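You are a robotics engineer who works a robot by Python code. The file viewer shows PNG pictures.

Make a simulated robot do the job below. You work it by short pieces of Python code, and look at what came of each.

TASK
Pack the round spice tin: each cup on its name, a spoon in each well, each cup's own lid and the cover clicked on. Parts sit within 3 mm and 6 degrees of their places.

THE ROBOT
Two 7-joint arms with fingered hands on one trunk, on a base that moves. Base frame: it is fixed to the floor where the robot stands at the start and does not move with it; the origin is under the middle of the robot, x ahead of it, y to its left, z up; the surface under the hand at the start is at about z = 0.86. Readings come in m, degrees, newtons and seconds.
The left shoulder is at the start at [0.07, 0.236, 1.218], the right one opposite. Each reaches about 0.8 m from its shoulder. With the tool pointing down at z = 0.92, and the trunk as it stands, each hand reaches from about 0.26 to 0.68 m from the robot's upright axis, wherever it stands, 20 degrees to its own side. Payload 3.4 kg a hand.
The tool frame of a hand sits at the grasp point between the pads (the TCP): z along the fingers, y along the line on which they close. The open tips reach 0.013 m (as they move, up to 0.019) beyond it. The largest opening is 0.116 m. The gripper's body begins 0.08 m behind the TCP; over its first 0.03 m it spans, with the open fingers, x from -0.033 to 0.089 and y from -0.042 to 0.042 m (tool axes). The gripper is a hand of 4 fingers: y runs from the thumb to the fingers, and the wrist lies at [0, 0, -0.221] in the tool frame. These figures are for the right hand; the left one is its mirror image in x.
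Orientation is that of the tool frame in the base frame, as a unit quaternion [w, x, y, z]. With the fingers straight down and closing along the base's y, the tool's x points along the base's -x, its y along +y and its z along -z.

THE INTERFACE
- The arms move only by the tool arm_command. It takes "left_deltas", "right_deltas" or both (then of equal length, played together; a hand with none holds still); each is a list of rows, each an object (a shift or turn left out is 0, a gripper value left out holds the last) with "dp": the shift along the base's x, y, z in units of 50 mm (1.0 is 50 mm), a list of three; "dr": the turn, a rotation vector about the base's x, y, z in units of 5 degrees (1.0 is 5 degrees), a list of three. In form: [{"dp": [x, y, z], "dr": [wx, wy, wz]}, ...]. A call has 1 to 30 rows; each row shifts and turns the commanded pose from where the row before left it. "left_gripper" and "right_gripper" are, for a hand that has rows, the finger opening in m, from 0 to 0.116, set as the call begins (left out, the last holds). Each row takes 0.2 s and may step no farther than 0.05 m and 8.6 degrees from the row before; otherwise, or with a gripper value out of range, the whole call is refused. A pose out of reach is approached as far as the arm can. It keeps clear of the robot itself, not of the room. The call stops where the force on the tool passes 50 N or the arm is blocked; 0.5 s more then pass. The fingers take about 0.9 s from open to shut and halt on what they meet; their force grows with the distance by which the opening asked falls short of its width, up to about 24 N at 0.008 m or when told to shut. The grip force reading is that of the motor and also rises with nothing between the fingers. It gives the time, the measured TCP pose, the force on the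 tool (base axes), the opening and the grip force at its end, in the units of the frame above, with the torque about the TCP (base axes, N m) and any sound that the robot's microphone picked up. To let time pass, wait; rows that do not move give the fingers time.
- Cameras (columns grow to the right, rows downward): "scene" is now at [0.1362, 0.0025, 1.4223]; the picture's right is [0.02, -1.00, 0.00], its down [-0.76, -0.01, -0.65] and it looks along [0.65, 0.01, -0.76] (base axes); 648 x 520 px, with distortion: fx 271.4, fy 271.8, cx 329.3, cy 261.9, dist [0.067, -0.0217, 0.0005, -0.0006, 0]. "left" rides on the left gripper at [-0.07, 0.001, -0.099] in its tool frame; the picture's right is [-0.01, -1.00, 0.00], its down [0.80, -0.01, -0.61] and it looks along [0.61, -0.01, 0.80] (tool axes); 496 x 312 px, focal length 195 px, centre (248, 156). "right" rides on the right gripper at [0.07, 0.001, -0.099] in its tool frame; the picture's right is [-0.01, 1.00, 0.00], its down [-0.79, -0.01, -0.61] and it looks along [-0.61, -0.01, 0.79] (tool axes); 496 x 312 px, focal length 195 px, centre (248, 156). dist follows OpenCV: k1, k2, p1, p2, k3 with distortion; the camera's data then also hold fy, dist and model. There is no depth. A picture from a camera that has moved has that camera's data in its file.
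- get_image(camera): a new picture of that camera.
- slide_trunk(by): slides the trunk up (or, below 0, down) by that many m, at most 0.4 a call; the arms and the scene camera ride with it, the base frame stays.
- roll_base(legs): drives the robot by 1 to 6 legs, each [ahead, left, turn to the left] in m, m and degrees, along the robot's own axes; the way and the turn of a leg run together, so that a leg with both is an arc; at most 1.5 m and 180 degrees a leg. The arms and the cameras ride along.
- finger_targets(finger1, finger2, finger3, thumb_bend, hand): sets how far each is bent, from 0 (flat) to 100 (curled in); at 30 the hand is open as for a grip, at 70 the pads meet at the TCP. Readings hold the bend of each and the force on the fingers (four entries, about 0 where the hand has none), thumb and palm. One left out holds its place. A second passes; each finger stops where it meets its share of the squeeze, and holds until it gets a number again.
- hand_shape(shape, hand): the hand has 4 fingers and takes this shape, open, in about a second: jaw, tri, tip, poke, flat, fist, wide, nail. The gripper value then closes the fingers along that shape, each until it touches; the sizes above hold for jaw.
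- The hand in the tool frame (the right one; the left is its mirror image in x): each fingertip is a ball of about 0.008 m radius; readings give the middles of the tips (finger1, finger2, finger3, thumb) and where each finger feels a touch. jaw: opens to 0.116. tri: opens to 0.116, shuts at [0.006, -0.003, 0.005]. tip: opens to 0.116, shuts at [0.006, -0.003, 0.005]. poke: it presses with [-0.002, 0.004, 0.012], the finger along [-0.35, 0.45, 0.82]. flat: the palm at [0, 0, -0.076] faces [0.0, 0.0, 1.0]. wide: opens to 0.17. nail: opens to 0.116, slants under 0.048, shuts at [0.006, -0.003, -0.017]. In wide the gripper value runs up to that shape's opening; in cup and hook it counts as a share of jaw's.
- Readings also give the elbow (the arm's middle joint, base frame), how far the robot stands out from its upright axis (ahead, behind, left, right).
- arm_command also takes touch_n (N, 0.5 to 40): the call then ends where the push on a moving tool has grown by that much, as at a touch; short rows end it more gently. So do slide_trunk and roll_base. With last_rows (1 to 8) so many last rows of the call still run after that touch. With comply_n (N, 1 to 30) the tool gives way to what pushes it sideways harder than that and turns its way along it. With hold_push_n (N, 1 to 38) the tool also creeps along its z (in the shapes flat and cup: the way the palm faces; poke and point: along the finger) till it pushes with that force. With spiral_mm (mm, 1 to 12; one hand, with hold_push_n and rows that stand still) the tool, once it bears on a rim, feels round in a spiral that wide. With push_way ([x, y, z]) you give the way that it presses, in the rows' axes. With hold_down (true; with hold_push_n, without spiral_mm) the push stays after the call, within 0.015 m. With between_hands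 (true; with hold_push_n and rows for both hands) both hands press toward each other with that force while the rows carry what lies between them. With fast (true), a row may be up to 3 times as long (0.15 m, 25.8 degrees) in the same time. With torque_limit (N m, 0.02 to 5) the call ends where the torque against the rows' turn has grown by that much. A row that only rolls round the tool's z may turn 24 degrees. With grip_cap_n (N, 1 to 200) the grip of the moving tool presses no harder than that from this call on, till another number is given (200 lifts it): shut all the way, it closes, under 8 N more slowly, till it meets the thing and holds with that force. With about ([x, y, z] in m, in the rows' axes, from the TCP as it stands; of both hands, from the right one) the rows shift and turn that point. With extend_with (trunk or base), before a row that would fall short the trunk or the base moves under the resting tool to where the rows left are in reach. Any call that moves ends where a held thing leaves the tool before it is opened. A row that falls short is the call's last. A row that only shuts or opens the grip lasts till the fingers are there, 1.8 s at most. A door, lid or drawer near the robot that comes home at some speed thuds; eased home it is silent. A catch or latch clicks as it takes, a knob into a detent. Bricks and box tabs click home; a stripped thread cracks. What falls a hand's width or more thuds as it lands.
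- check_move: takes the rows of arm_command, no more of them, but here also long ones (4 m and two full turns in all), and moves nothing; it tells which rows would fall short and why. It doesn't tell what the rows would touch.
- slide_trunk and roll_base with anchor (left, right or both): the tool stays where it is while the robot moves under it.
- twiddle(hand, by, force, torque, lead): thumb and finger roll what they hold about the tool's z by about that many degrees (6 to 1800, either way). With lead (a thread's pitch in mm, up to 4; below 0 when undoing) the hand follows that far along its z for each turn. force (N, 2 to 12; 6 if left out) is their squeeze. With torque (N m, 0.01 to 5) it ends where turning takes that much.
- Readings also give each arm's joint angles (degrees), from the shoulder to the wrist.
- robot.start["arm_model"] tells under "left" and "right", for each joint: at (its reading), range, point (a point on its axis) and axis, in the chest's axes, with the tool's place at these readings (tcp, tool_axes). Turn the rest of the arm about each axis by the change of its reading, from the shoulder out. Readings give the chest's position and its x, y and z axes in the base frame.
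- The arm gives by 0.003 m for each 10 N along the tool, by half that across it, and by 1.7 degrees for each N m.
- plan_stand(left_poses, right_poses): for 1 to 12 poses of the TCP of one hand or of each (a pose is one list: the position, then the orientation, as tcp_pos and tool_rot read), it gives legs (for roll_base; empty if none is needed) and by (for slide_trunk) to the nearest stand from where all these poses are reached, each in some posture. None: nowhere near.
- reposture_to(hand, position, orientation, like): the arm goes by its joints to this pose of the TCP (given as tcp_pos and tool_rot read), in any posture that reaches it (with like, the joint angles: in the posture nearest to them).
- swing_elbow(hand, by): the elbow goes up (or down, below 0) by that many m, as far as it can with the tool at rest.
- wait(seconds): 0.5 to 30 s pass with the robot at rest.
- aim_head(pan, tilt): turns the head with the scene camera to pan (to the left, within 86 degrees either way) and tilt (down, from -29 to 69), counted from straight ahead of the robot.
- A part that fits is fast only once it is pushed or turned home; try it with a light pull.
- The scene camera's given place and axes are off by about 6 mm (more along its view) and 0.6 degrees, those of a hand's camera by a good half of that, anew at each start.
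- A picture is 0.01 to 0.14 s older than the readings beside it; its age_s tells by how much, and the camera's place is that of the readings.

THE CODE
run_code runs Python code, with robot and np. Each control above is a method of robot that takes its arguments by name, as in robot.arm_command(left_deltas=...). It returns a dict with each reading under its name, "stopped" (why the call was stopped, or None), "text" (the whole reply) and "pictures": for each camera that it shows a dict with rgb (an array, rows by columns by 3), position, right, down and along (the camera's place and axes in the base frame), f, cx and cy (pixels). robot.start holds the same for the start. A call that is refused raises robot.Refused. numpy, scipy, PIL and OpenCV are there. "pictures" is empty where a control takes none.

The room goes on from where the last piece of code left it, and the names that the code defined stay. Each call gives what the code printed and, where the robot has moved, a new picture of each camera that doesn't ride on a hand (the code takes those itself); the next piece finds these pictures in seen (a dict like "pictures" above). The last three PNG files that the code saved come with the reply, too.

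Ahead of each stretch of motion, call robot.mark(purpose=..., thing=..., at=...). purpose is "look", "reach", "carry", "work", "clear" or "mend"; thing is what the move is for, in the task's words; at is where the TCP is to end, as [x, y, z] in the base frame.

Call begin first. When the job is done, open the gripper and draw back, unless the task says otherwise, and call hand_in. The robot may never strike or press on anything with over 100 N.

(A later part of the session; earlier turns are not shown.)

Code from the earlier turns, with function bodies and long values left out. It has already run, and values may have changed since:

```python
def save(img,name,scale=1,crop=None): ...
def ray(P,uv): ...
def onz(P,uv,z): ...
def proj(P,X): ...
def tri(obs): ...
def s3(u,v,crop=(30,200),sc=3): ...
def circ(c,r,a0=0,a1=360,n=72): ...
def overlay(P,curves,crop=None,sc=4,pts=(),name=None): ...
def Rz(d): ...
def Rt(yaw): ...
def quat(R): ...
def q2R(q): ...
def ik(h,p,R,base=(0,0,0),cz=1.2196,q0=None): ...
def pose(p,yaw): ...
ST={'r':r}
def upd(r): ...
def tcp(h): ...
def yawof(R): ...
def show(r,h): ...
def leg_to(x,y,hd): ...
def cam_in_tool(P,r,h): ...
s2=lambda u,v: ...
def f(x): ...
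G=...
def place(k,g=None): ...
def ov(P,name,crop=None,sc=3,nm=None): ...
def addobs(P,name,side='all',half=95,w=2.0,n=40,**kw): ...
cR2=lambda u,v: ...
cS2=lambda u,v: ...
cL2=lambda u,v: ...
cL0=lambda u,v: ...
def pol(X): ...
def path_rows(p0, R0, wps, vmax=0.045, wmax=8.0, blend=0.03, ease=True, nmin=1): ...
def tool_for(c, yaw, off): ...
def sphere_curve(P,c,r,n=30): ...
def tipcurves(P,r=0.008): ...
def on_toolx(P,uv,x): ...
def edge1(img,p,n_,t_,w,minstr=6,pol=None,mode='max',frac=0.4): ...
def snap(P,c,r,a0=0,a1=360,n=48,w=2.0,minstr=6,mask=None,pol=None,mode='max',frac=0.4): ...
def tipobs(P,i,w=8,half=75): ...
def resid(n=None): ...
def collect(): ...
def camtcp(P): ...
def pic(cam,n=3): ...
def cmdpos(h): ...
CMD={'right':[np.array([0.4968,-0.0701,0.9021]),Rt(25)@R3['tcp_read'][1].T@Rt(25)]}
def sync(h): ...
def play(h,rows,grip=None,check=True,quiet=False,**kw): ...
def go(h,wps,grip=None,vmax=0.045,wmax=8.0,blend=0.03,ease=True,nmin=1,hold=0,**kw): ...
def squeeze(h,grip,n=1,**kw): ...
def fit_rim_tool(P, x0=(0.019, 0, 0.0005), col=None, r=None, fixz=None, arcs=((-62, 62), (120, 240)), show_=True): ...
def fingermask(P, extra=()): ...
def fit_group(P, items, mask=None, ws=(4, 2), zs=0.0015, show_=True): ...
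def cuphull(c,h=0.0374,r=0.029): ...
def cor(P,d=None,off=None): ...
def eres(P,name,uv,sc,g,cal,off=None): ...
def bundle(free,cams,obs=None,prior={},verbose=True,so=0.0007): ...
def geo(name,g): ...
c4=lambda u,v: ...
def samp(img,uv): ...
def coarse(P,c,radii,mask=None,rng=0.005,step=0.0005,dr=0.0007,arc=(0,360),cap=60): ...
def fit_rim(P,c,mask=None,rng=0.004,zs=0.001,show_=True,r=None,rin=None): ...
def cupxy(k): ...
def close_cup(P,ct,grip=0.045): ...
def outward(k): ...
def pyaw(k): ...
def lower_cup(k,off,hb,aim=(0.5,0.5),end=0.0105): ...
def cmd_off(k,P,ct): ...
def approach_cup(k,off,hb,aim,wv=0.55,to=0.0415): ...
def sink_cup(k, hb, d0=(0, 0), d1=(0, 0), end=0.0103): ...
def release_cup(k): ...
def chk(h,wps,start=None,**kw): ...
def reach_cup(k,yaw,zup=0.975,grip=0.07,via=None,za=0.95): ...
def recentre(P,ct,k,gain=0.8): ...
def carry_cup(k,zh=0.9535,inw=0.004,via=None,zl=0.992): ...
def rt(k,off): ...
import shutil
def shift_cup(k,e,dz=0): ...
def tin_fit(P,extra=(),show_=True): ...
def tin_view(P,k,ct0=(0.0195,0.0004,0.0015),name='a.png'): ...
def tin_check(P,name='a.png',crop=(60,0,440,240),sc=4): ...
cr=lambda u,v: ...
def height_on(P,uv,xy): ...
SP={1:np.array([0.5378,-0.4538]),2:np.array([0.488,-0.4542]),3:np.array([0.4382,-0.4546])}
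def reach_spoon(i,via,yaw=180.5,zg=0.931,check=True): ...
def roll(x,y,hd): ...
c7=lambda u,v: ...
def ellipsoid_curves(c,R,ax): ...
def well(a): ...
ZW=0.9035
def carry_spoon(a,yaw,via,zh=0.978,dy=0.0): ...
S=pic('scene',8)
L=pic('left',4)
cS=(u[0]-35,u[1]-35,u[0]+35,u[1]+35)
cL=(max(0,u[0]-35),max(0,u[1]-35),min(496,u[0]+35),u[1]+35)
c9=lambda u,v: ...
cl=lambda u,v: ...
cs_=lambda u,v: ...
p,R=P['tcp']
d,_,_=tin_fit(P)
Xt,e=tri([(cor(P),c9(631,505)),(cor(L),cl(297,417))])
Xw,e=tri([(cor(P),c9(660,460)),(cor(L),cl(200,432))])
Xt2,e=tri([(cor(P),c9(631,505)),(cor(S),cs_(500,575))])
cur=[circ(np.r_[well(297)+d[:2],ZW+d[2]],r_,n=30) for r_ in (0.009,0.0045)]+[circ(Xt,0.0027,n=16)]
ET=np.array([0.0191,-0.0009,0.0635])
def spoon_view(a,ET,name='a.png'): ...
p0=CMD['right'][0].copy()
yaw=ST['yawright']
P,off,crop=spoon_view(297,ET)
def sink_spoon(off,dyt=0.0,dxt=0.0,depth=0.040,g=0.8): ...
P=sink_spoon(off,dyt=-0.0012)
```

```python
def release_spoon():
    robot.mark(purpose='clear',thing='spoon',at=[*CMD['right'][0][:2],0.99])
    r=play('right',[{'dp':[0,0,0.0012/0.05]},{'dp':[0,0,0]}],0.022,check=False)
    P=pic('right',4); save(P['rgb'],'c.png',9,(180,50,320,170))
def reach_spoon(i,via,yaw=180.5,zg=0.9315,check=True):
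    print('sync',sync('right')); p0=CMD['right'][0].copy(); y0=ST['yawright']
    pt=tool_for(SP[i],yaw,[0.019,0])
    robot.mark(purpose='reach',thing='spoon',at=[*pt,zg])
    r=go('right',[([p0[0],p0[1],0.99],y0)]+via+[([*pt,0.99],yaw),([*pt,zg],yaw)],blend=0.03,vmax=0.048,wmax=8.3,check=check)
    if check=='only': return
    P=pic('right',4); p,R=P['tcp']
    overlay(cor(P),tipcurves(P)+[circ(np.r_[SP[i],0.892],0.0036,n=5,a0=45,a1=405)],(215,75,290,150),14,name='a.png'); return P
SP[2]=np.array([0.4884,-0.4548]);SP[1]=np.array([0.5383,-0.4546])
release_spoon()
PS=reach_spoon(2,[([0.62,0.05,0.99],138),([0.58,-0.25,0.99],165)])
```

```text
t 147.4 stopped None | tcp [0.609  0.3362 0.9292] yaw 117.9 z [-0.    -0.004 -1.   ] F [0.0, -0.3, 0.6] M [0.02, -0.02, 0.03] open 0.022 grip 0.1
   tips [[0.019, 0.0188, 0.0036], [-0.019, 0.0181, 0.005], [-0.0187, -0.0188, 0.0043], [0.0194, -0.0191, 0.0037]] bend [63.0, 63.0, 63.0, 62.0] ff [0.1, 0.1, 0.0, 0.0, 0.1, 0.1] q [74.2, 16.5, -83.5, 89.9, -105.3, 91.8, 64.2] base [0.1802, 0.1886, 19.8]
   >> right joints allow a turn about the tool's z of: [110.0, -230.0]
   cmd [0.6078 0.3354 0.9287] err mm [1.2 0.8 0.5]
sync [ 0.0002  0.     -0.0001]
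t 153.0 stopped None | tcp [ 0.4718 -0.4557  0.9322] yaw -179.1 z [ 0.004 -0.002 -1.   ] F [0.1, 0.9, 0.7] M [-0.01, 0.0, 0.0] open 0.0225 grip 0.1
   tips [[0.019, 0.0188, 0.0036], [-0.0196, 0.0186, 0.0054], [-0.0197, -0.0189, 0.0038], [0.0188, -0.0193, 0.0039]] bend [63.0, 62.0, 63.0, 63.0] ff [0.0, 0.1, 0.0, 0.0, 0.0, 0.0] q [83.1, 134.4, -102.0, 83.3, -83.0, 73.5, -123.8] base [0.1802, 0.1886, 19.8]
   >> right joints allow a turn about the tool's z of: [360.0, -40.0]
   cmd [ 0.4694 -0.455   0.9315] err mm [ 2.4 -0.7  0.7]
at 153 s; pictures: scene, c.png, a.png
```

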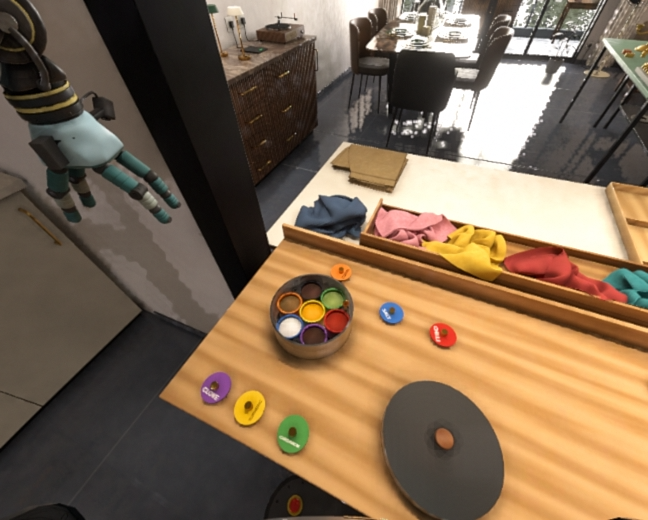

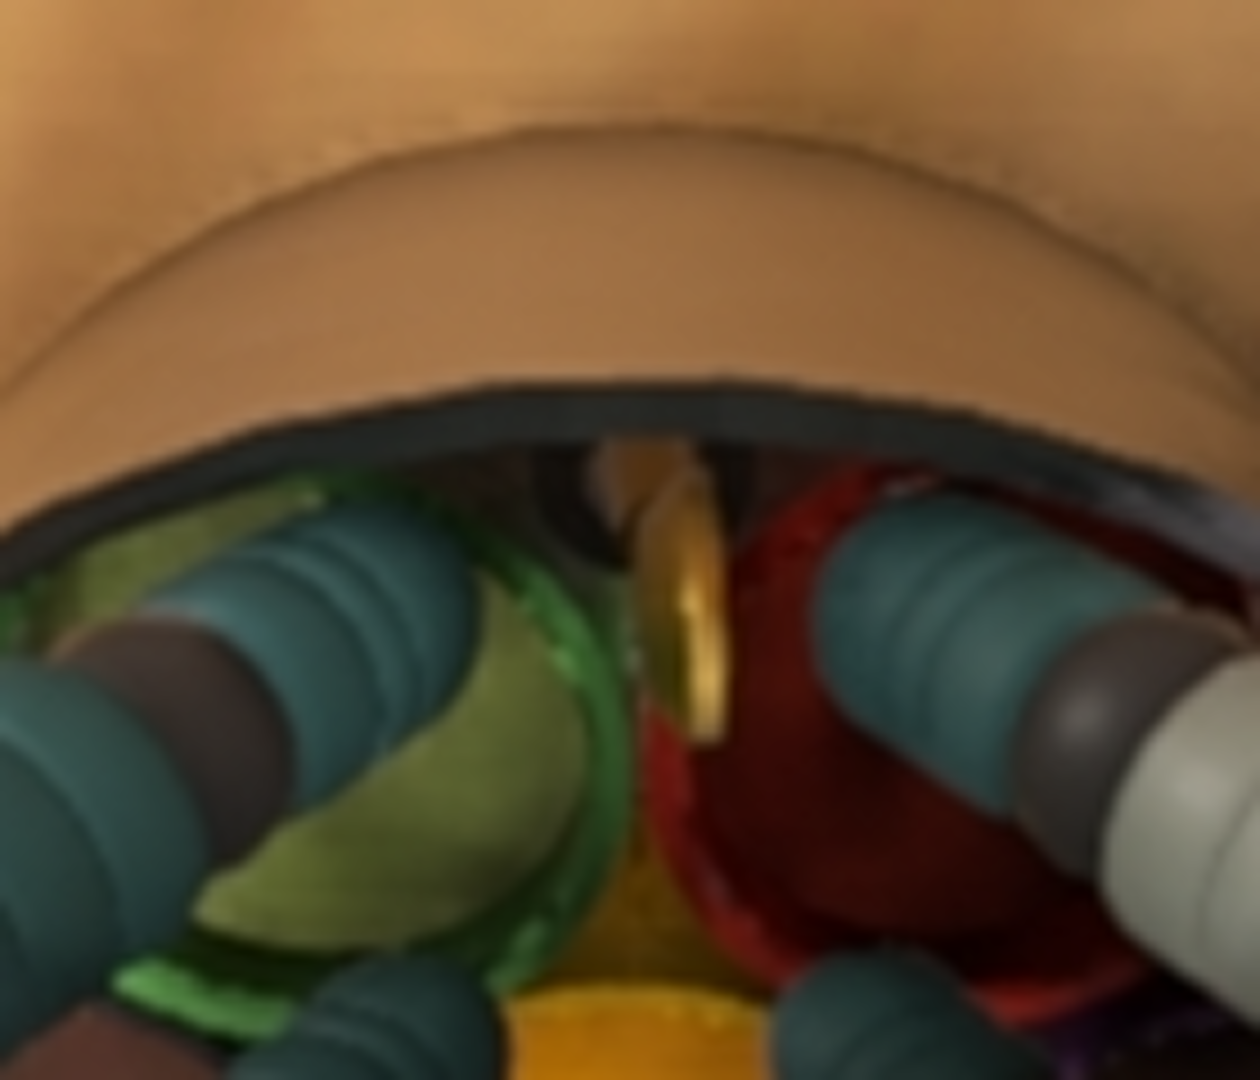

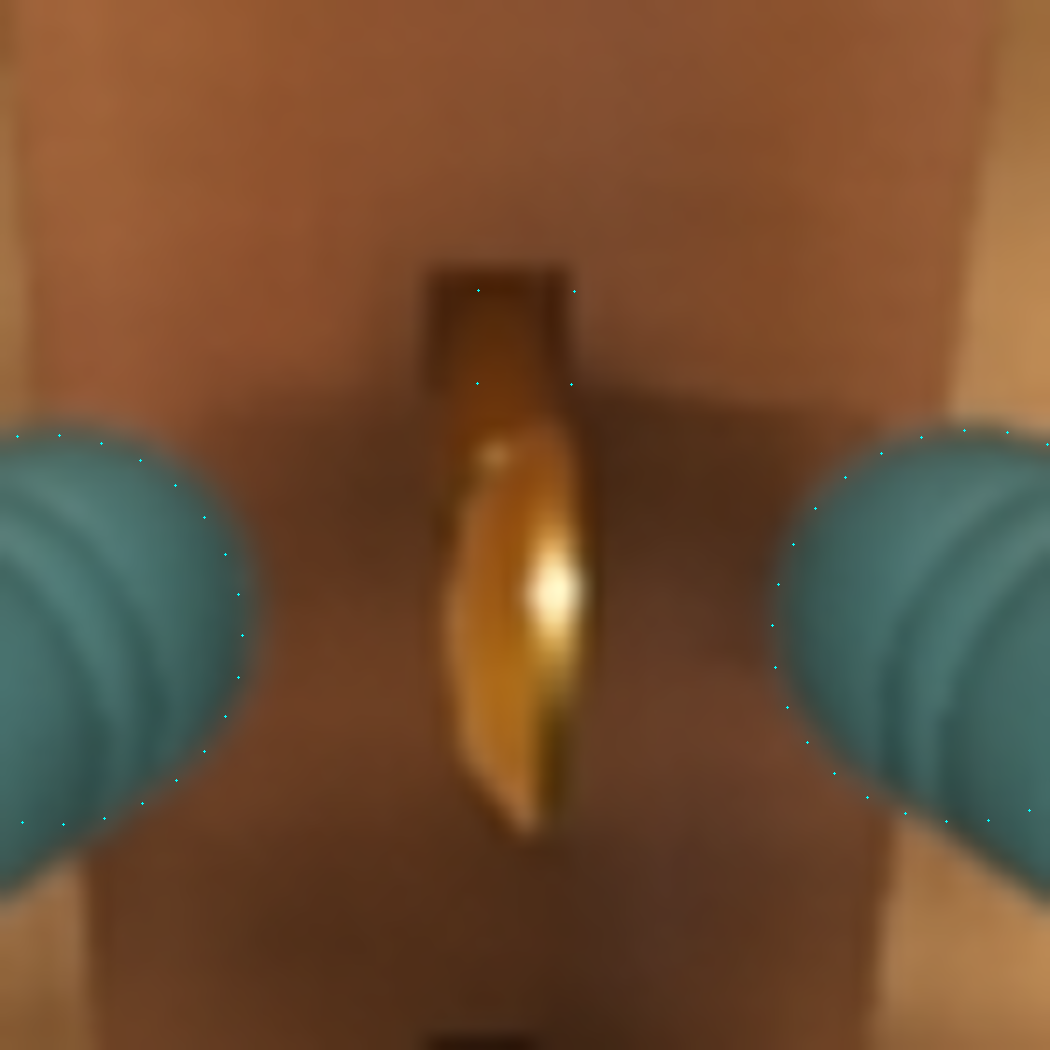

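```python
c14=lambda u,v:s3(u,v,(215,75),14)
def spoon_in_tool(P,hole_top,bowl):
    p,R=P['tcp']; Q=cor(P); Xh=onz(Q,c14(*hole_top),0.892); h=R.T@(Xh-p)-[0.00365,0,0]
    b=on_toolx(P,c14(*bowl),h[0]); print('hole in tool',h,'bowl',b); return h,b
h,b=spoon_in_tool(PS,(498,268),(515,620))
def close_spoon(P,h,b):
    d=P['tcp'][1]@np.array([h[0]-0.019,h[1]+0.0005,(0.0375-h[2])*-1+0.0]);  d[2]=-(h[2]-0.038)
    print('correction',d)
    if np.linalg.norm(d)>0.0012: play('right',[{'dp':(d/0.05).tolist()}],check=False)
    r=squeeze('right',0.0,grip_cap_n=10)
    P=pic('right',4); save(P['rgb'],'a.png',12,(210,70,295,160)); ff=r['right_finger forces']; assert ff[0]>3 and ff[4]>3
    return P
P=close_spoon(PS,h,b)
```

```text
hole in tool [ 0.0164 -0.0005  0.0426] bowl [0.0164 0.0002 0.0095]
correction [-0.0025 -0.0001 -0.0046]
t 153.7 stopped None | tcp [ 0.4692 -0.4544  0.9279] yaw -179.1 z [ 0.004 -0.002 -1.   ] F [-0.5, -0.3, -0.2] M [-0.01, 0.03, 0.02] open 0.0225 grip 0.0
   tips [[0.019, 0.0188, 0.0036], [-0.0196, 0.0186, 0.0054], [-0.0197, -0.0189, 0.0038], [0.0188, -0.0193, 0.0039]] bend [63.0, 62.0, 63.0, 63.0] ff [0.0, 0.1, 0.0, 0.0, 0.0, 0.0] q [83.3, 134.7, -103.0, 83.5, -83.0, 72.6, -123.9] base [0.1802, 0.1886, 19.8]
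   >> right joints allow a turn about the tool's z of: [360.0, -40.0]
   cmd [ 0.4669 -0.4551  0.9269] err mm [2.3 0.7 1. ]
t 155.4 stopped None | tcp [ 0.4691 -0.4542  0.9276] yaw -179.1 z [ 0.004 -0.002 -1.   ] F [-0.1, 0.7, 0.0] M [-0.01, -0.01, 0.0] open 0.0002 grip 10.3
   tips [[0.0188, 0.0107, 0.0047], [-0.0186, 0.004, 0.0045], [-0.0187, -0.0074, 0.0044], [0.0196, -0.0049, 0.0043]] bend [68.0, 72.0, 71.0, 70.0] ff [7.8, 0.0, 0.0, 0.1, 8.2, 0.0] q [83.3, 134.7, -103.0, 83.5, -83.0, 72.6, -124.0] base [0.1802, 0.1886, 19.8]
   >> left_mean force: [-0.07, 0.17, 0.03]
   >> right_mean force: [0.2, 0.05, 0.13]
   >> right_touch: [[0.019, 0.0065, 0.0045], -, -, [0.0192, 0.0008, 0.0048]]
   >> right joints allow a turn about the tool's z of: [360.0, -40.0]
   cmd [ 0.4669 -0.4551  0.9269] err mm [2.2 0.9 0.7]
at 155 s; pictures: scene, a.png
```

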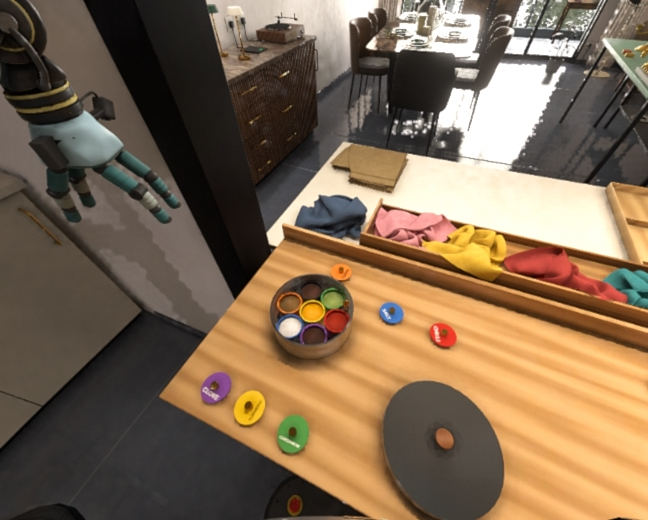

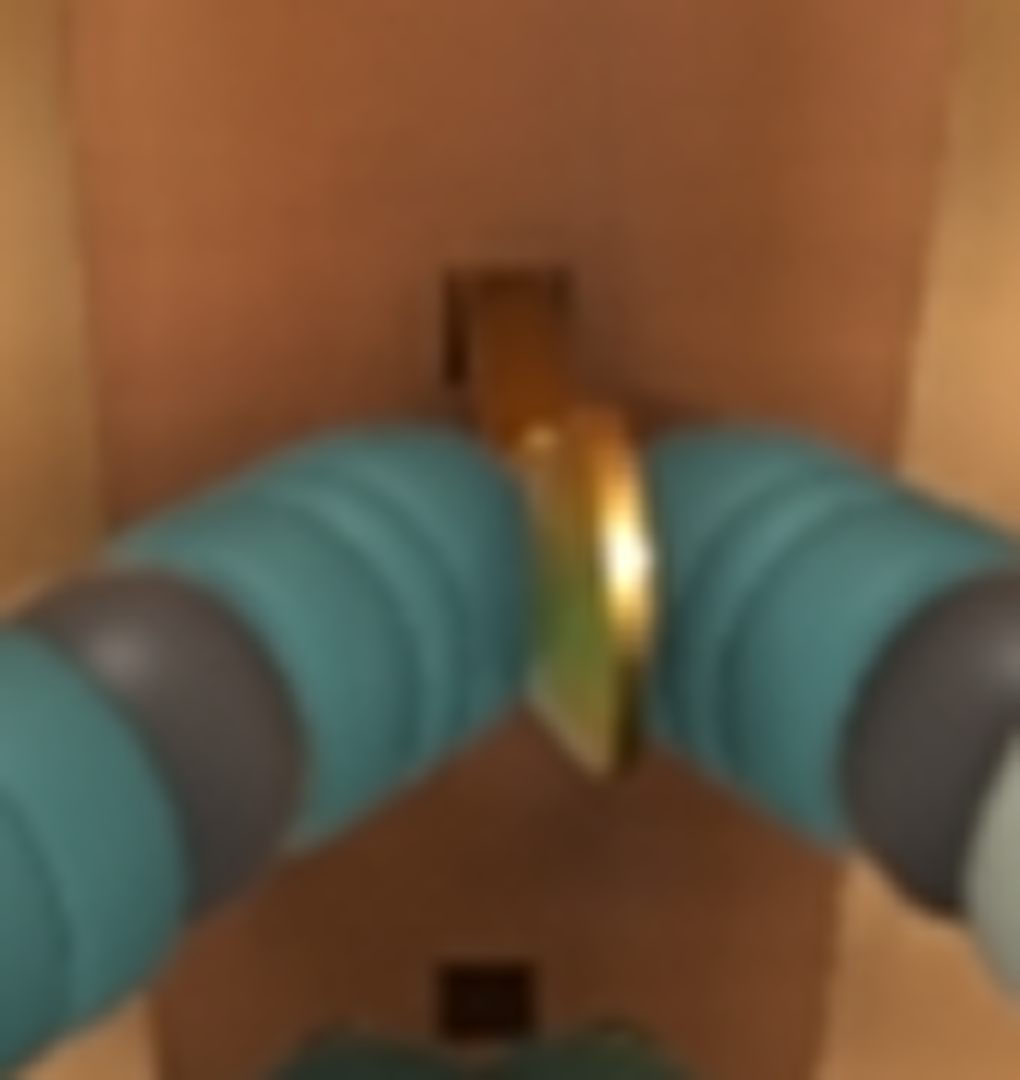

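```python
P=carry_spoon(177,356,[([0.57,-0.25,1.005],225),([0.61,0.05,1.012],285)],dy=0.0,zh=0.977)
def side_pics(a,z=0.93):
    global L,S,cL,cS
    S=pic('scene',8); L=pic('left',4)
    u=proj(cor(S),np.r_[well(a),z])[0].round().astype(int); cS=tuple(int(v) for v in (u[0]-25,u[1]-25,u[0]+25,u[1]+25)); save(S['rgb'],'b.png',14,cS)
    u=proj(cor(L),np.r_[well(a),z])[0].round().astype(int); cL=tuple(int(v) for v in (max(0,u[0]-35),max(0,u[1]-30),min(496,u[0]+35),u[1]+30)); save(L['rgb'],'c.png',14,cL); print(cS,cL)
side_pics(177)
```

```text
sync [ 0.     -0.0002  0.0007]
t 162.3 stopped None | tcp [0.5281 0.3866 0.9788] yaw -3.3 z [-0.006  0.002 -1.   ] F [0.2, -0.6, -0.4] M [0.03, 0.0, -0.04] open 0.0002 grip 10.3
   tips [[0.0188, 0.0107, 0.0047], [-0.0186, 0.004, 0.0045], [-0.0187, -0.0074, 0.0044], [0.0196, -0.0049, 0.0043]] bend [68.0, 72.0, 71.0, 70.0] ff [9.1, 0.0, 0.1, 0.0, 9.1, 0.0] q [80.8, 5.2, -84.9, 91.9, -98.8, 94.2, -160.9] base [0.1802, 0.1886, 19.8]
   >> right_touch: [[0.0185, 0.0057, 0.0045], -, -, [0.0188, 0.0007, 0.0035]]
   >> right joints allow a turn about the tool's z of: [340.0, -10.0]
   cmd [0.5291 0.3859 0.977 ] err mm [-1.   0.7  1.8]
(271, 311, 321, 361) (346, 88, 416, 148)
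at 162 s; pictures: scene, a.png, b.png, c.png
```

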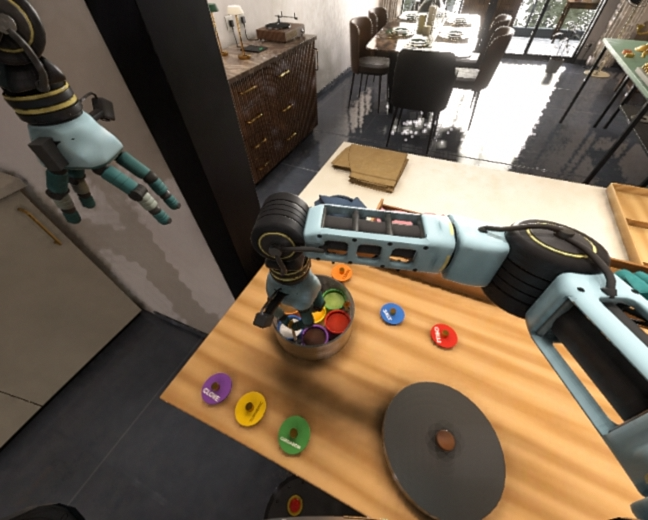

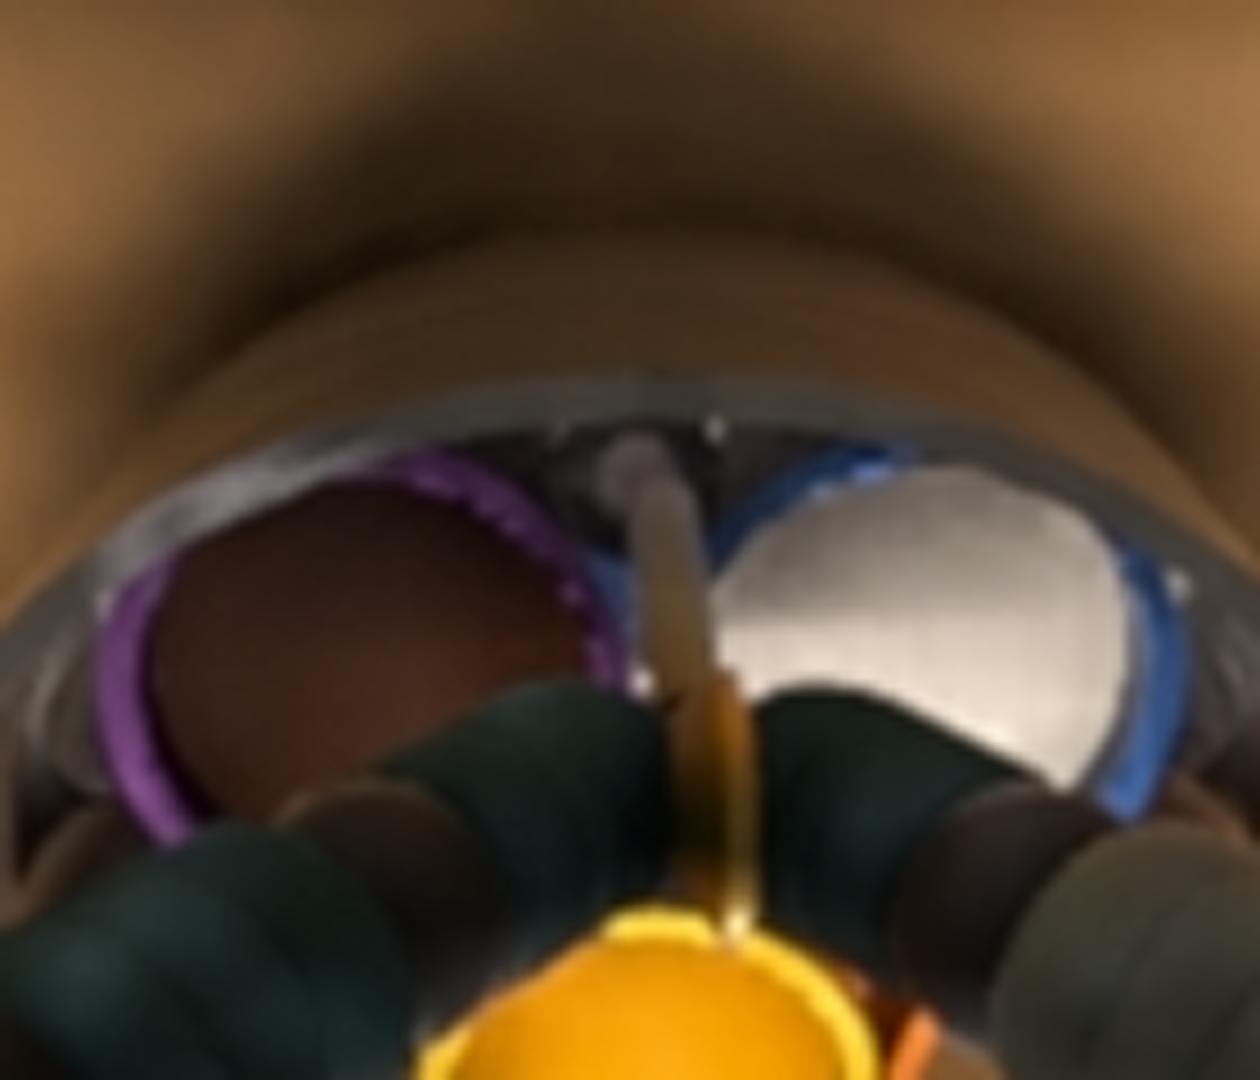

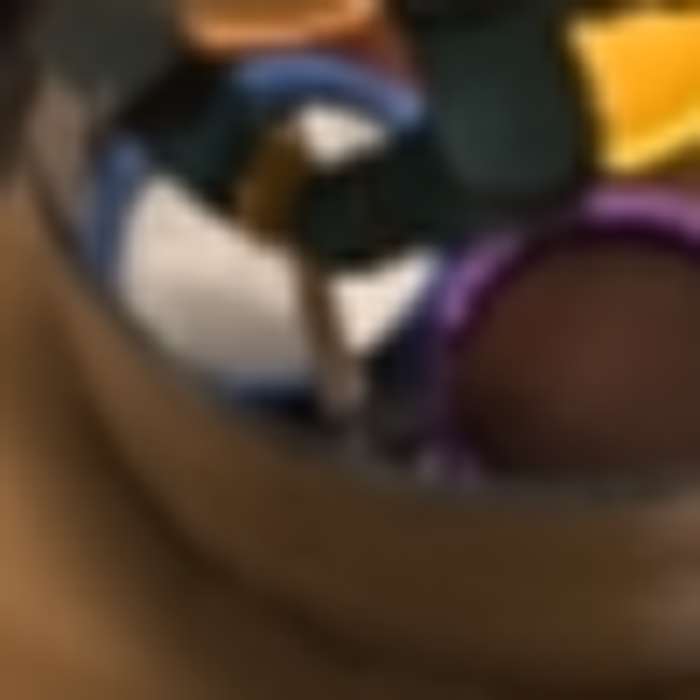

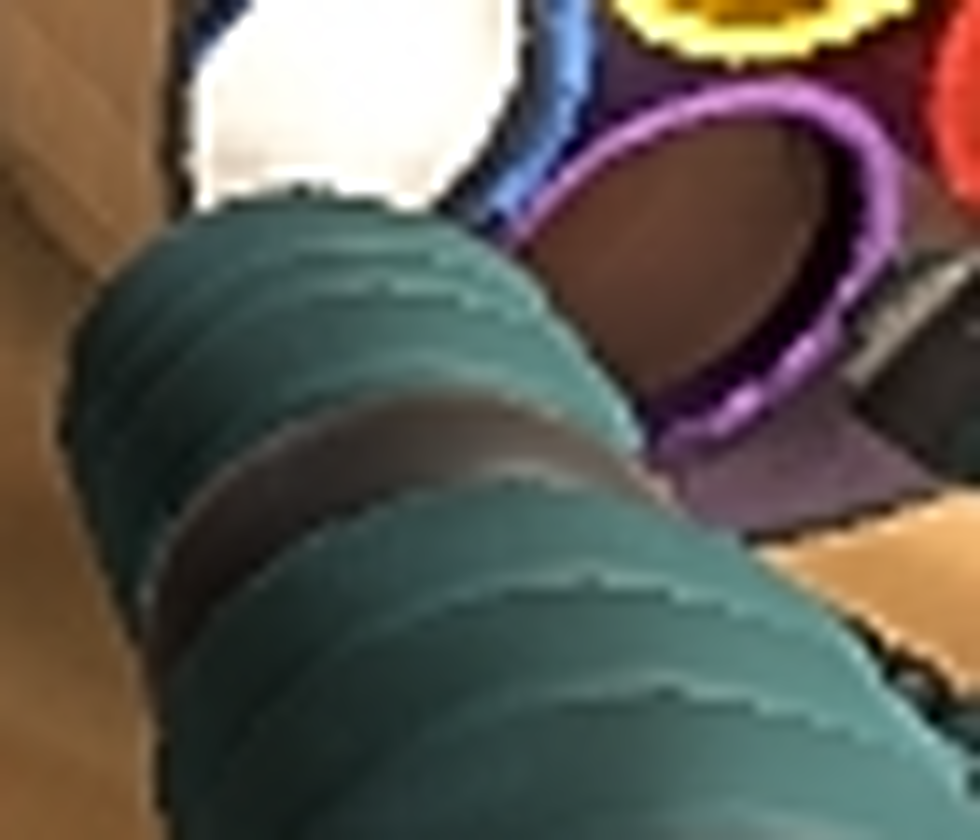

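```python
def on_toolz(P,uv,z):
    p,R=P['tcp']; Q=cor(P); o=R.T@(Q['position']-p); d=R.T@ray(Q,uv)[0]; return o+d*(z-o[2])/d[2]
ET=on_toolz(P,c9(663,508),0.0635); st=on_toolx(P,c9(678,660),0.019); print(ET,st)
def seat_spoon(a,ET,st,wellpx=None):
    global P,off
    p,R=P['tcp']; d,_,_=tin_fit(P); off=p+R@ET-np.r_[well(a),ZW]-d; print('end-well',off*1000)
    if wellpx: print('well seen - model',(onz(cor(P),wellpx,ZW+d[2])-np.r_[well(a),ZW]-d)*1000)
    p0=CMD['right'][0].copy(); yaw=ST['yawright']
    go('right',[(p0+[-off[0]*0.85,-off[1]*0.85,-(off[2]-0.003)],yaw)],vmax=0.005,ease=False)
    P,off,crop=spoon_view(a,ET,'b.png')
    if np.linalg.norm(off[:2])<0.0014:
        P=sink_spoon(off,dyt=-(st[1]-ET[1])*0.9,depth=0.039)
seat_spoon(177,ET,st,c9(640,472))
```

```text
[0.0189 0.0022 0.0635] [0.019  0.0027 0.028 ]
shift mm [-1.02  0.76 -0.84] [(90, -0.05, 0.26)]
end-well [-0.5882  2.3173 13.3068]
well seen - model [0.0016 0.3228 0.    ]
t 163.4 stopped None | tcp [0.5288 0.3839 0.9686] yaw -3.3 z [-0.006  0.002 -1.   ] F [-0.2, 0.9, 0.6] M [0.06, 0.02, 0.0] open 0.0002 grip 9.4
   tips [[0.0188, 0.0107, 0.0047], [-0.0186, 0.004, 0.0045], [-0.0187, -0.0074, 0.0044], [0.0196, -0.0049, 0.0043]] bend [68.0, 72.0, 71.0, 70.0] ff [9.2, 0.0, 0.0, 0.0, 9.0, 0.0] q [80.0, 5.9, -85.8, 92.3, -99.6, 93.2, -161.1] base [0.1802, 0.1886, 19.8]
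   >> right_touch: [[0.0192, 0.0059, 0.0041], -, -, [0.0193, 0.0008, 0.0049]]
   >> right joints allow a turn about the tool's z of: [340.0, -10.0]
   cmd [0.5296 0.384  0.9667] err mm [-0.8 -0.1  1.9]
shift mm [-1.1  -0.02 -2.46] [(92, -0.05, 0.3)]
end-well mm [ 0.8 -0.7  3.7] in tool [-0.8 -0.6 -3.7]
crop (np.int64(225), np.int64(58), np.int64(281), np.int64(131))
resync [ 0.0003 -0.      0.0041]
t 166.4 stopped stopped in row 11 (right hand): the force on the tool changed by as much as was asked; the commanded pose now lies on the row's line, as far along as the tool got | tcp [0.5299 0.3833 0.9279] yaw -3.3 z [-0.008  0.002 -1.   ] F [0.1, -0.4, 0.9] M [0.0, 0.01, 0.01] open 0.0002 grip 9.5
   tips [[0.0188, 0.0107, 0.0047], [-0.0186, 0.004, 0.0045], [-0.0187, -0.0074, 0.0044], [0.0191, -0.0044, 0.0038]] bend [68.0, 72.0, 71.0, 70.0] ff [9.7, 0.0, 0.0, 0.0, 9.7, 0.1] q [76.8, 5.8, -89.5, 90.7, -102.8, 89.1, -162.0] base [0.1802, 0.1886, 19.8]
   >> right_touch: [[0.0194, 0.0065, 0.0038], -, -, [0.0191, 0.0014, 0.0042]]
   >> right joints allow a turn about the tool's z of: [350.0, -10.0]
   >> stopped in row 11 (right hand): the force on the tool changed by as much as was asked; the commanded pose now lies on the row's line, as far along as the tool got
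   cmd [0.5293 0.384  0.9281] err mm [ 0.6 -0.7 -0.2]
shift mm [-1.66  0.63 -1.28] [(98, -0.02, 0.16)]
end above floor mm -0.07315861325607464
at 166 s; pictures: scene, b.png, a.png
```

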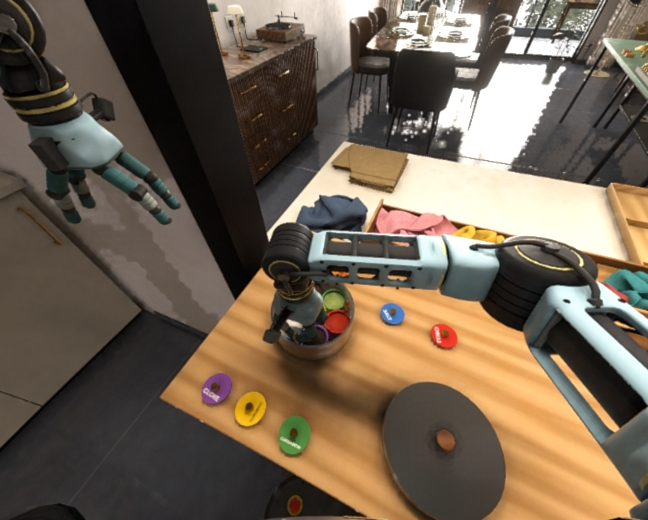

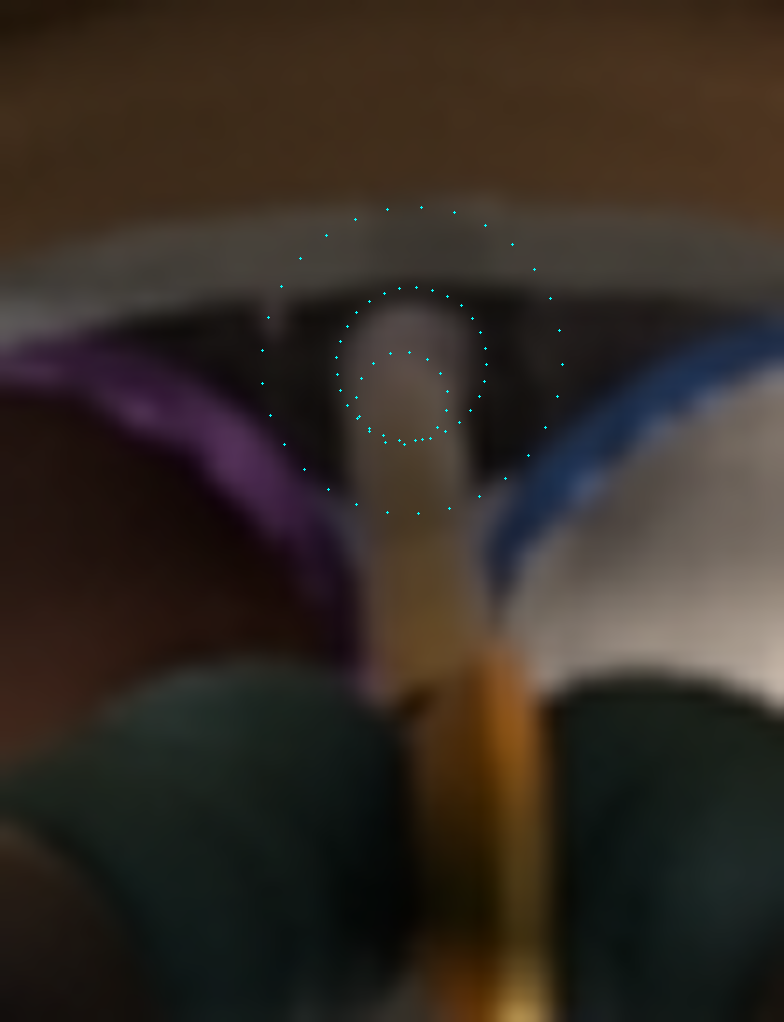

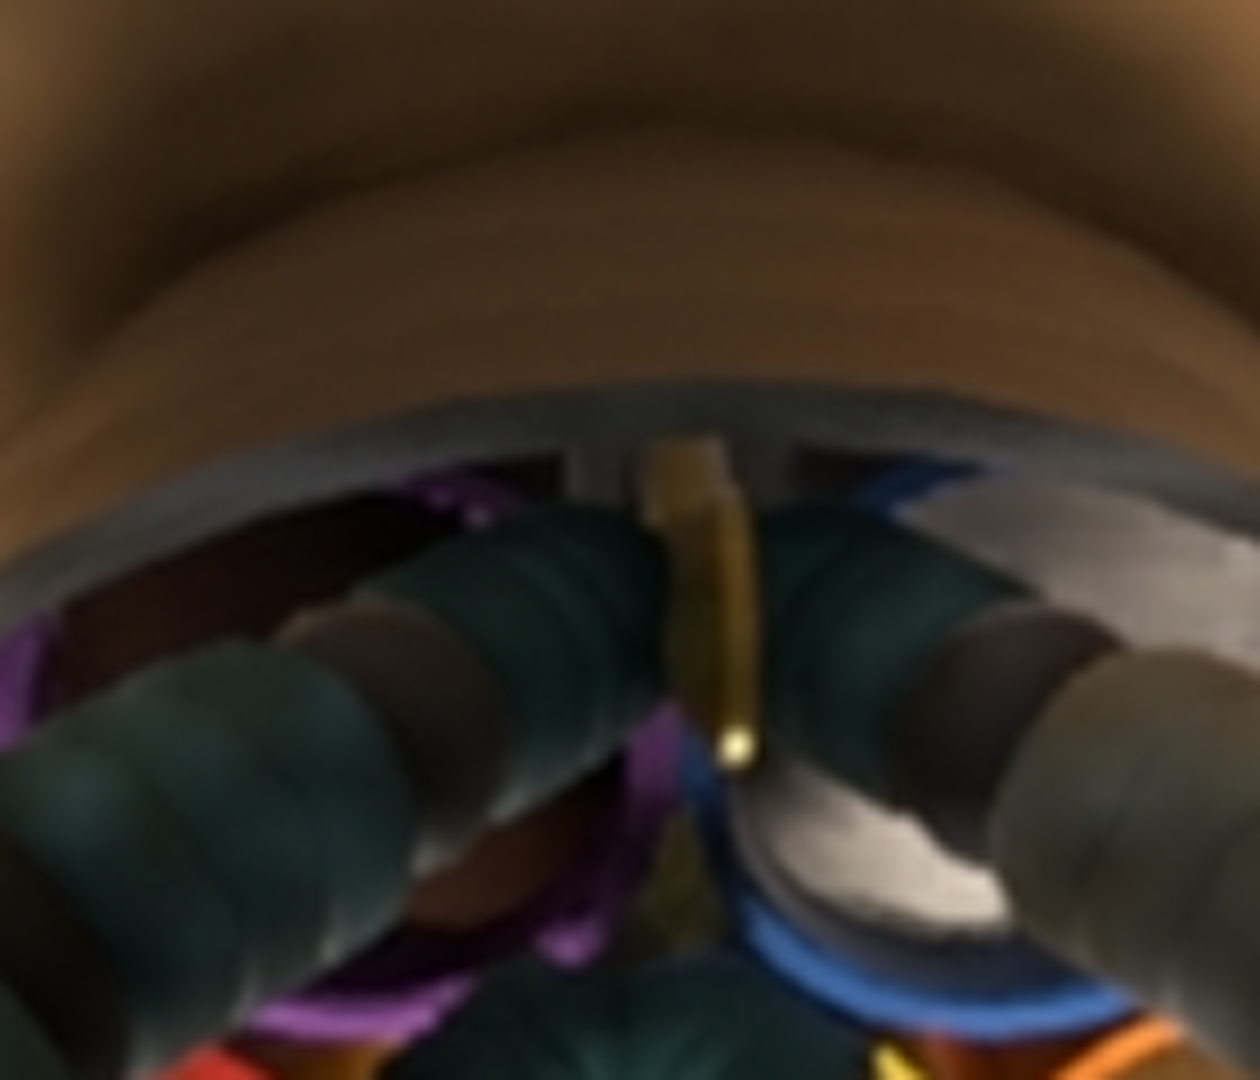

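```python
release_spoon()
PS=reach_spoon(1,[([0.61,0.05,0.99],285),([0.59,-0.25,0.99],220)],zg=0.9295)
```

```text
t 167.4 stopped None | tcp [0.5291 0.384  0.9294] yaw -3.3 z [-0.006  0.002 -1.   ] F [0.8, -0.3, -0.1] M [0.02, 0.03, 0.0] open 0.0227 grip 0.0
   tips [[0.0188, 0.0208, 0.0049], [-0.0191, 0.0184, 0.0048], [-0.0185, -0.0181, 0.0042], [0.0191, -0.0192, 0.0037]] bend [61.0, 63.0, 63.0, 62.0] ff [0.0, 0.0, 0.0, 0.0, 0.1, 0.0] q [77.0, 5.8, -89.4, 90.9, -102.8, 89.2, -161.8] base [0.1802, 0.1886, 19.8]
   >> right joints allow a turn about the tool's z of: [350.0, -10.0]
   cmd [0.5293 0.384  0.9293] err mm [-0.2  0.   0.1]
sync [-0.0002 -0.0001 -0.0005]
t 173.8 stopped None | tcp [ 0.5201 -0.454   0.9305] yaw -178.9 z [ 0.002 -0.004 -1.   ] F [0.3, -0.3, 0.0] M [0.0, -0.01, 0.01] open 0.0229 grip 0.1
   tips [[0.0192, 0.0187, 0.0054], [-0.0191, 0.0191, 0.0048], [-0.019, -0.0194, 0.0047], [0.0191, -0.0192, 0.0037]] bend [62.0, 63.0, 63.0, 62.0] ff [0.0, 0.1, 0.0, 0.0, 0.0, 0.0] q [78.5, 125.1, -101.3, 77.4, -78.5, 71.2, -121.7] base [0.1802, 0.1886, 19.8]
   >> right joints allow a turn about the tool's z of: [360.0, -50.0]
   cmd [ 0.5193 -0.4548  0.9295] err mm [0.8 0.8 1. ]
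at 174 s; pictures: scene, c.png, a.png
```

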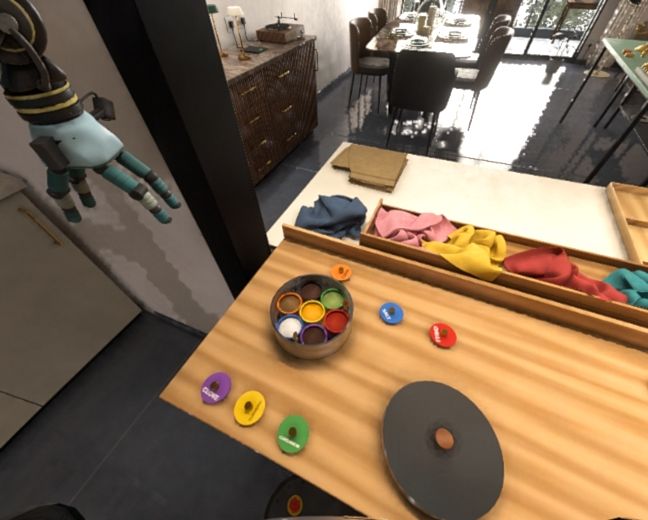

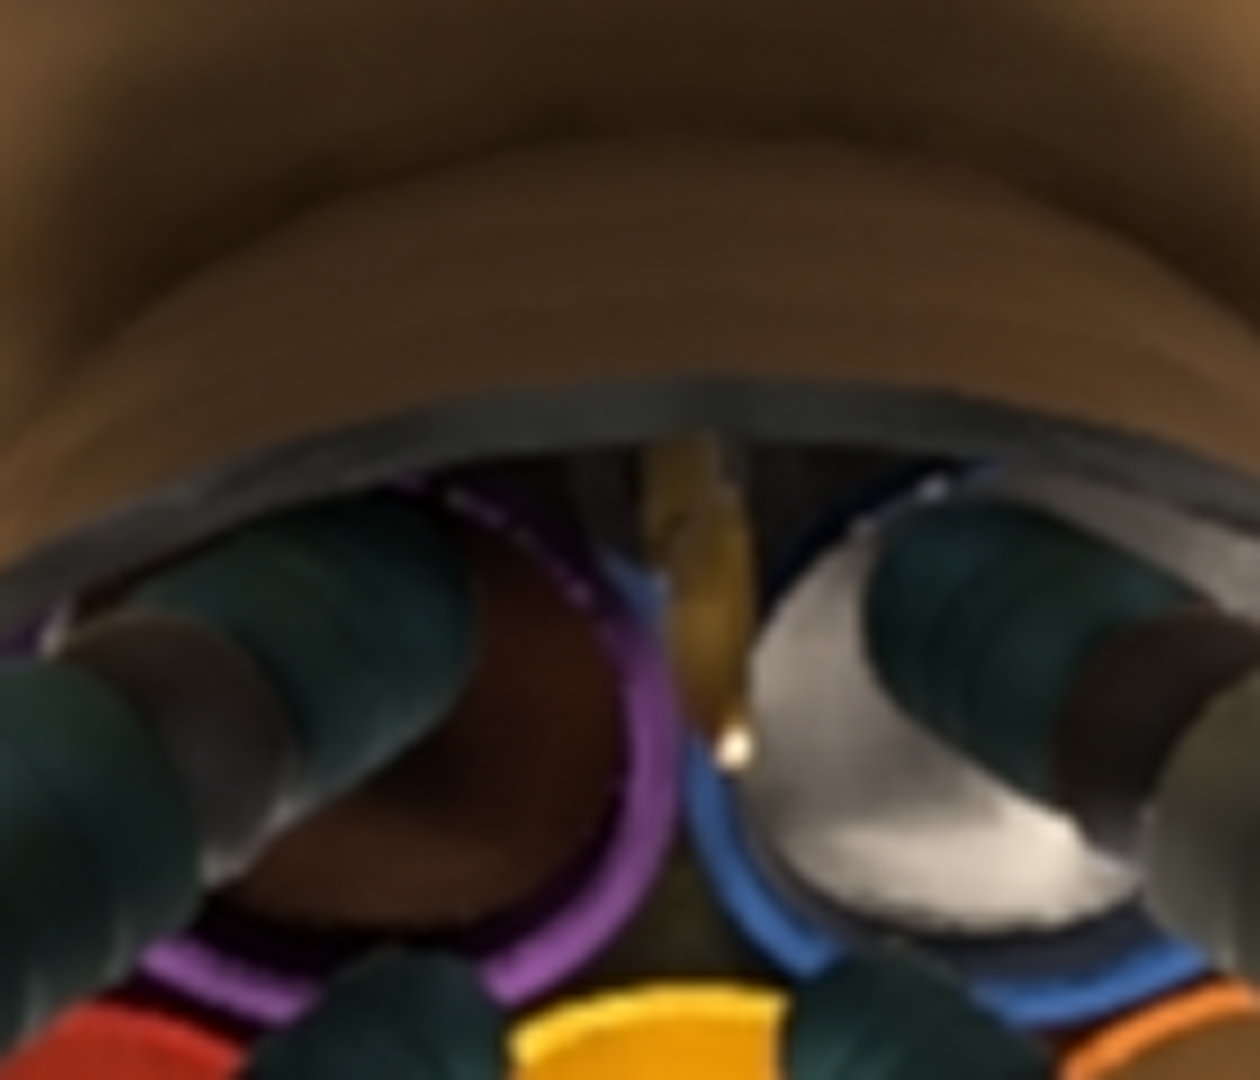

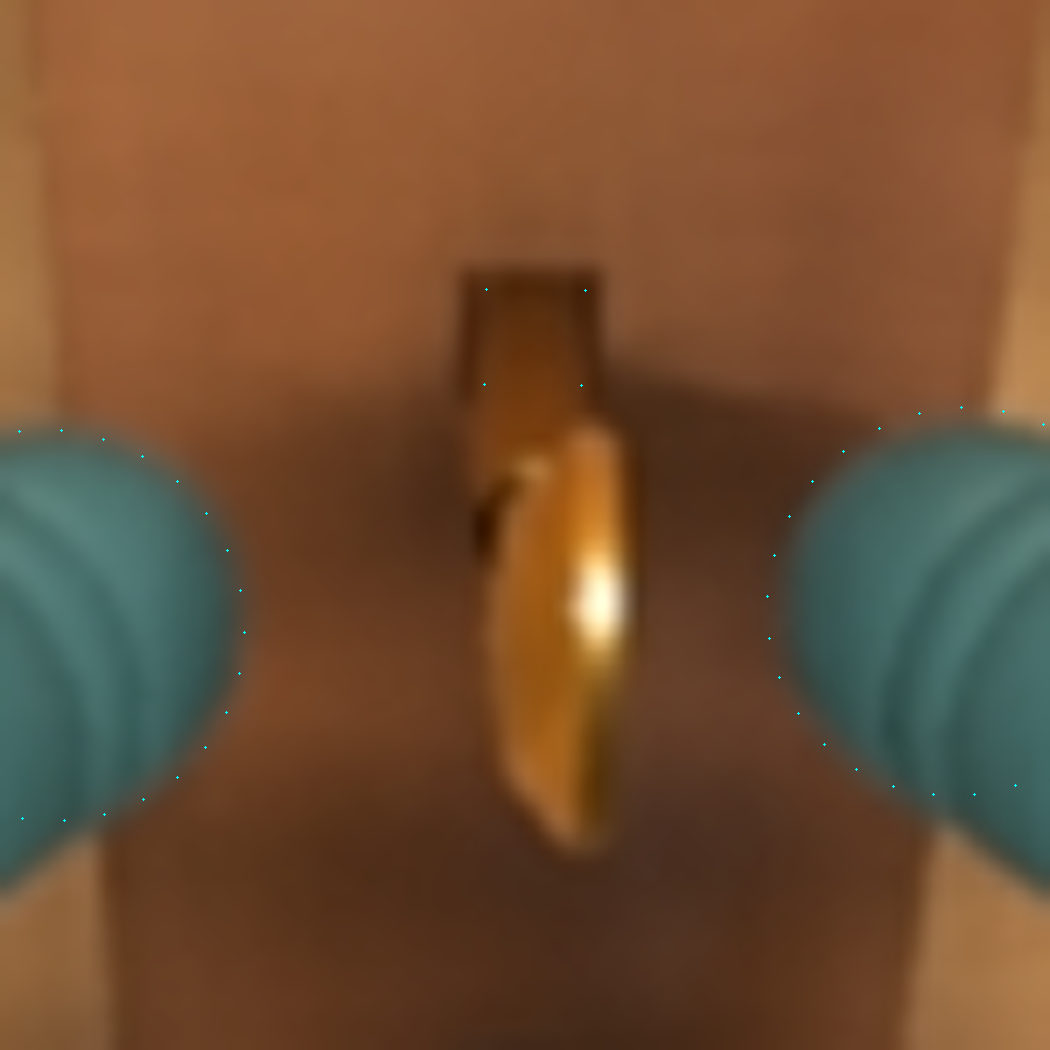

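```python
h,b=spoon_in_tool(PS,(530,270),(560,635))
h[1]+=0.0007
P=close_spoon(PS,h,b); shutil.copy('a.png','d.png')
P=carry_spoon(57,236.5,[([0.60,-0.25,1.005],192),([0.63,0.05,1.012],212)],zh=0.977)
side_pics(57)
```

```text
hole in tool [0.0177 0.0012 0.0387] bowl [0.0177 0.002  0.0055]
correction [-0.0012 -0.0024 -0.0007]
t 174.5 stopped None | tcp [ 0.5193 -0.457   0.9293] yaw -178.9 z [ 0.002 -0.002 -1.   ] F [-0.3, 0.1, 0.4] M [0.02, -0.01, -0.02] open 0.0229 grip 0.0
   tips [[0.0192, 0.0187, 0.0054], [-0.0191, 0.0191, 0.0048], [-0.019, -0.0194, 0.0047], [0.0191, -0.0192, 0.0037]] bend [62.0, 63.0, 63.0, 62.0] ff [0.0, 0.0, 0.1, 0.0, 0.0, 0.0] q [78.6, 124.9, -101.5, 76.4, -78.2, 71.2, -122.5] base [0.1802, 0.1886, 19.8]
   >> right joints allow a turn about the tool's z of: [360.0, -50.0]
   cmd [ 0.5181 -0.4571  0.9288] err mm [1.2 0.1 0.5]
t 176.0 stopped None | tcp [ 0.5189 -0.4569  0.9296] yaw -178.9 z [ 0.002 -0.004 -1.   ] F [0.0, 0.5, -0.2] M [-0.01, 0.03, 0.0] open 0.0026 grip 9.8
   tips [[0.019, 0.0065, 0.0035], [-0.0194, 0.005, 0.0041], [-0.0185, -0.0067, 0.0039], [0.0189, -0.0093, 0.0039]] bend [71.0, 71.0, 71.0, 68.0] ff [8.8, 0.1, 0.1, 0.0, 8.7, 0.0] q [78.6, 125.0, -101.5, 76.6, -78.2, 71.2, -122.4] base [0.1802, 0.1886, 19.8]
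   >> left_mean force: [0.09, 0.1, -0.12]
   >> right_mean force: [0.14, -0.01, -0.14]
   >> right_touch: [[0.0185, 0.0006, 0.0048], -, -, [0.0189, -0.0043, 0.0039]]
   >> right joints allow a turn about the tool's z of: [360.0, -50.0]
   cmd [ 0.5181 -0.4571  0.9288] err mm [0.8 0.2 0.8]
sync [-0.0005 -0.0008 -0.0001]
t 182.5 stopped None | tcp [0.6153 0.4348 0.9768] yaw -122.8 z [ 0.004  0.005 -1.   ] F [-0.4, 0.8, -0.2] M [-0.02, 0.01, 0.02] open 0.0026 grip 10.0
   tips [[0.019, 0.0065, 0.0035], [-0.0194, 0.005, 0.0041], [-0.0185, -0.0067, 0.0039], [0.0189, -0.0093, 0.0039]] bend [71.0, 71.0, 71.0, 68.0] ff [8.5, 0.0, 0.0, 0.0, 8.5, 0.0] q [81.7, -5.5, -81.8, 61.2, -101.9, 93.4, -61.7] base [0.1802, 0.1886, 19.8]
   >> right_touch: [[0.0194, 0.0008, 0.0044], -, -, [0.0198, -0.0032, 0.0035]]
   >> right joints allow a turn about the tool's z of: [240.0, -110.0]
   cmd [0.6135 0.4309 0.977 ] err mm [ 1.8  3.9 -0.2]
(269, 258, 319, 308) (372, 9, 442, 69)
at 183 s; pictures: scene, a.png, b.png, c.png
```

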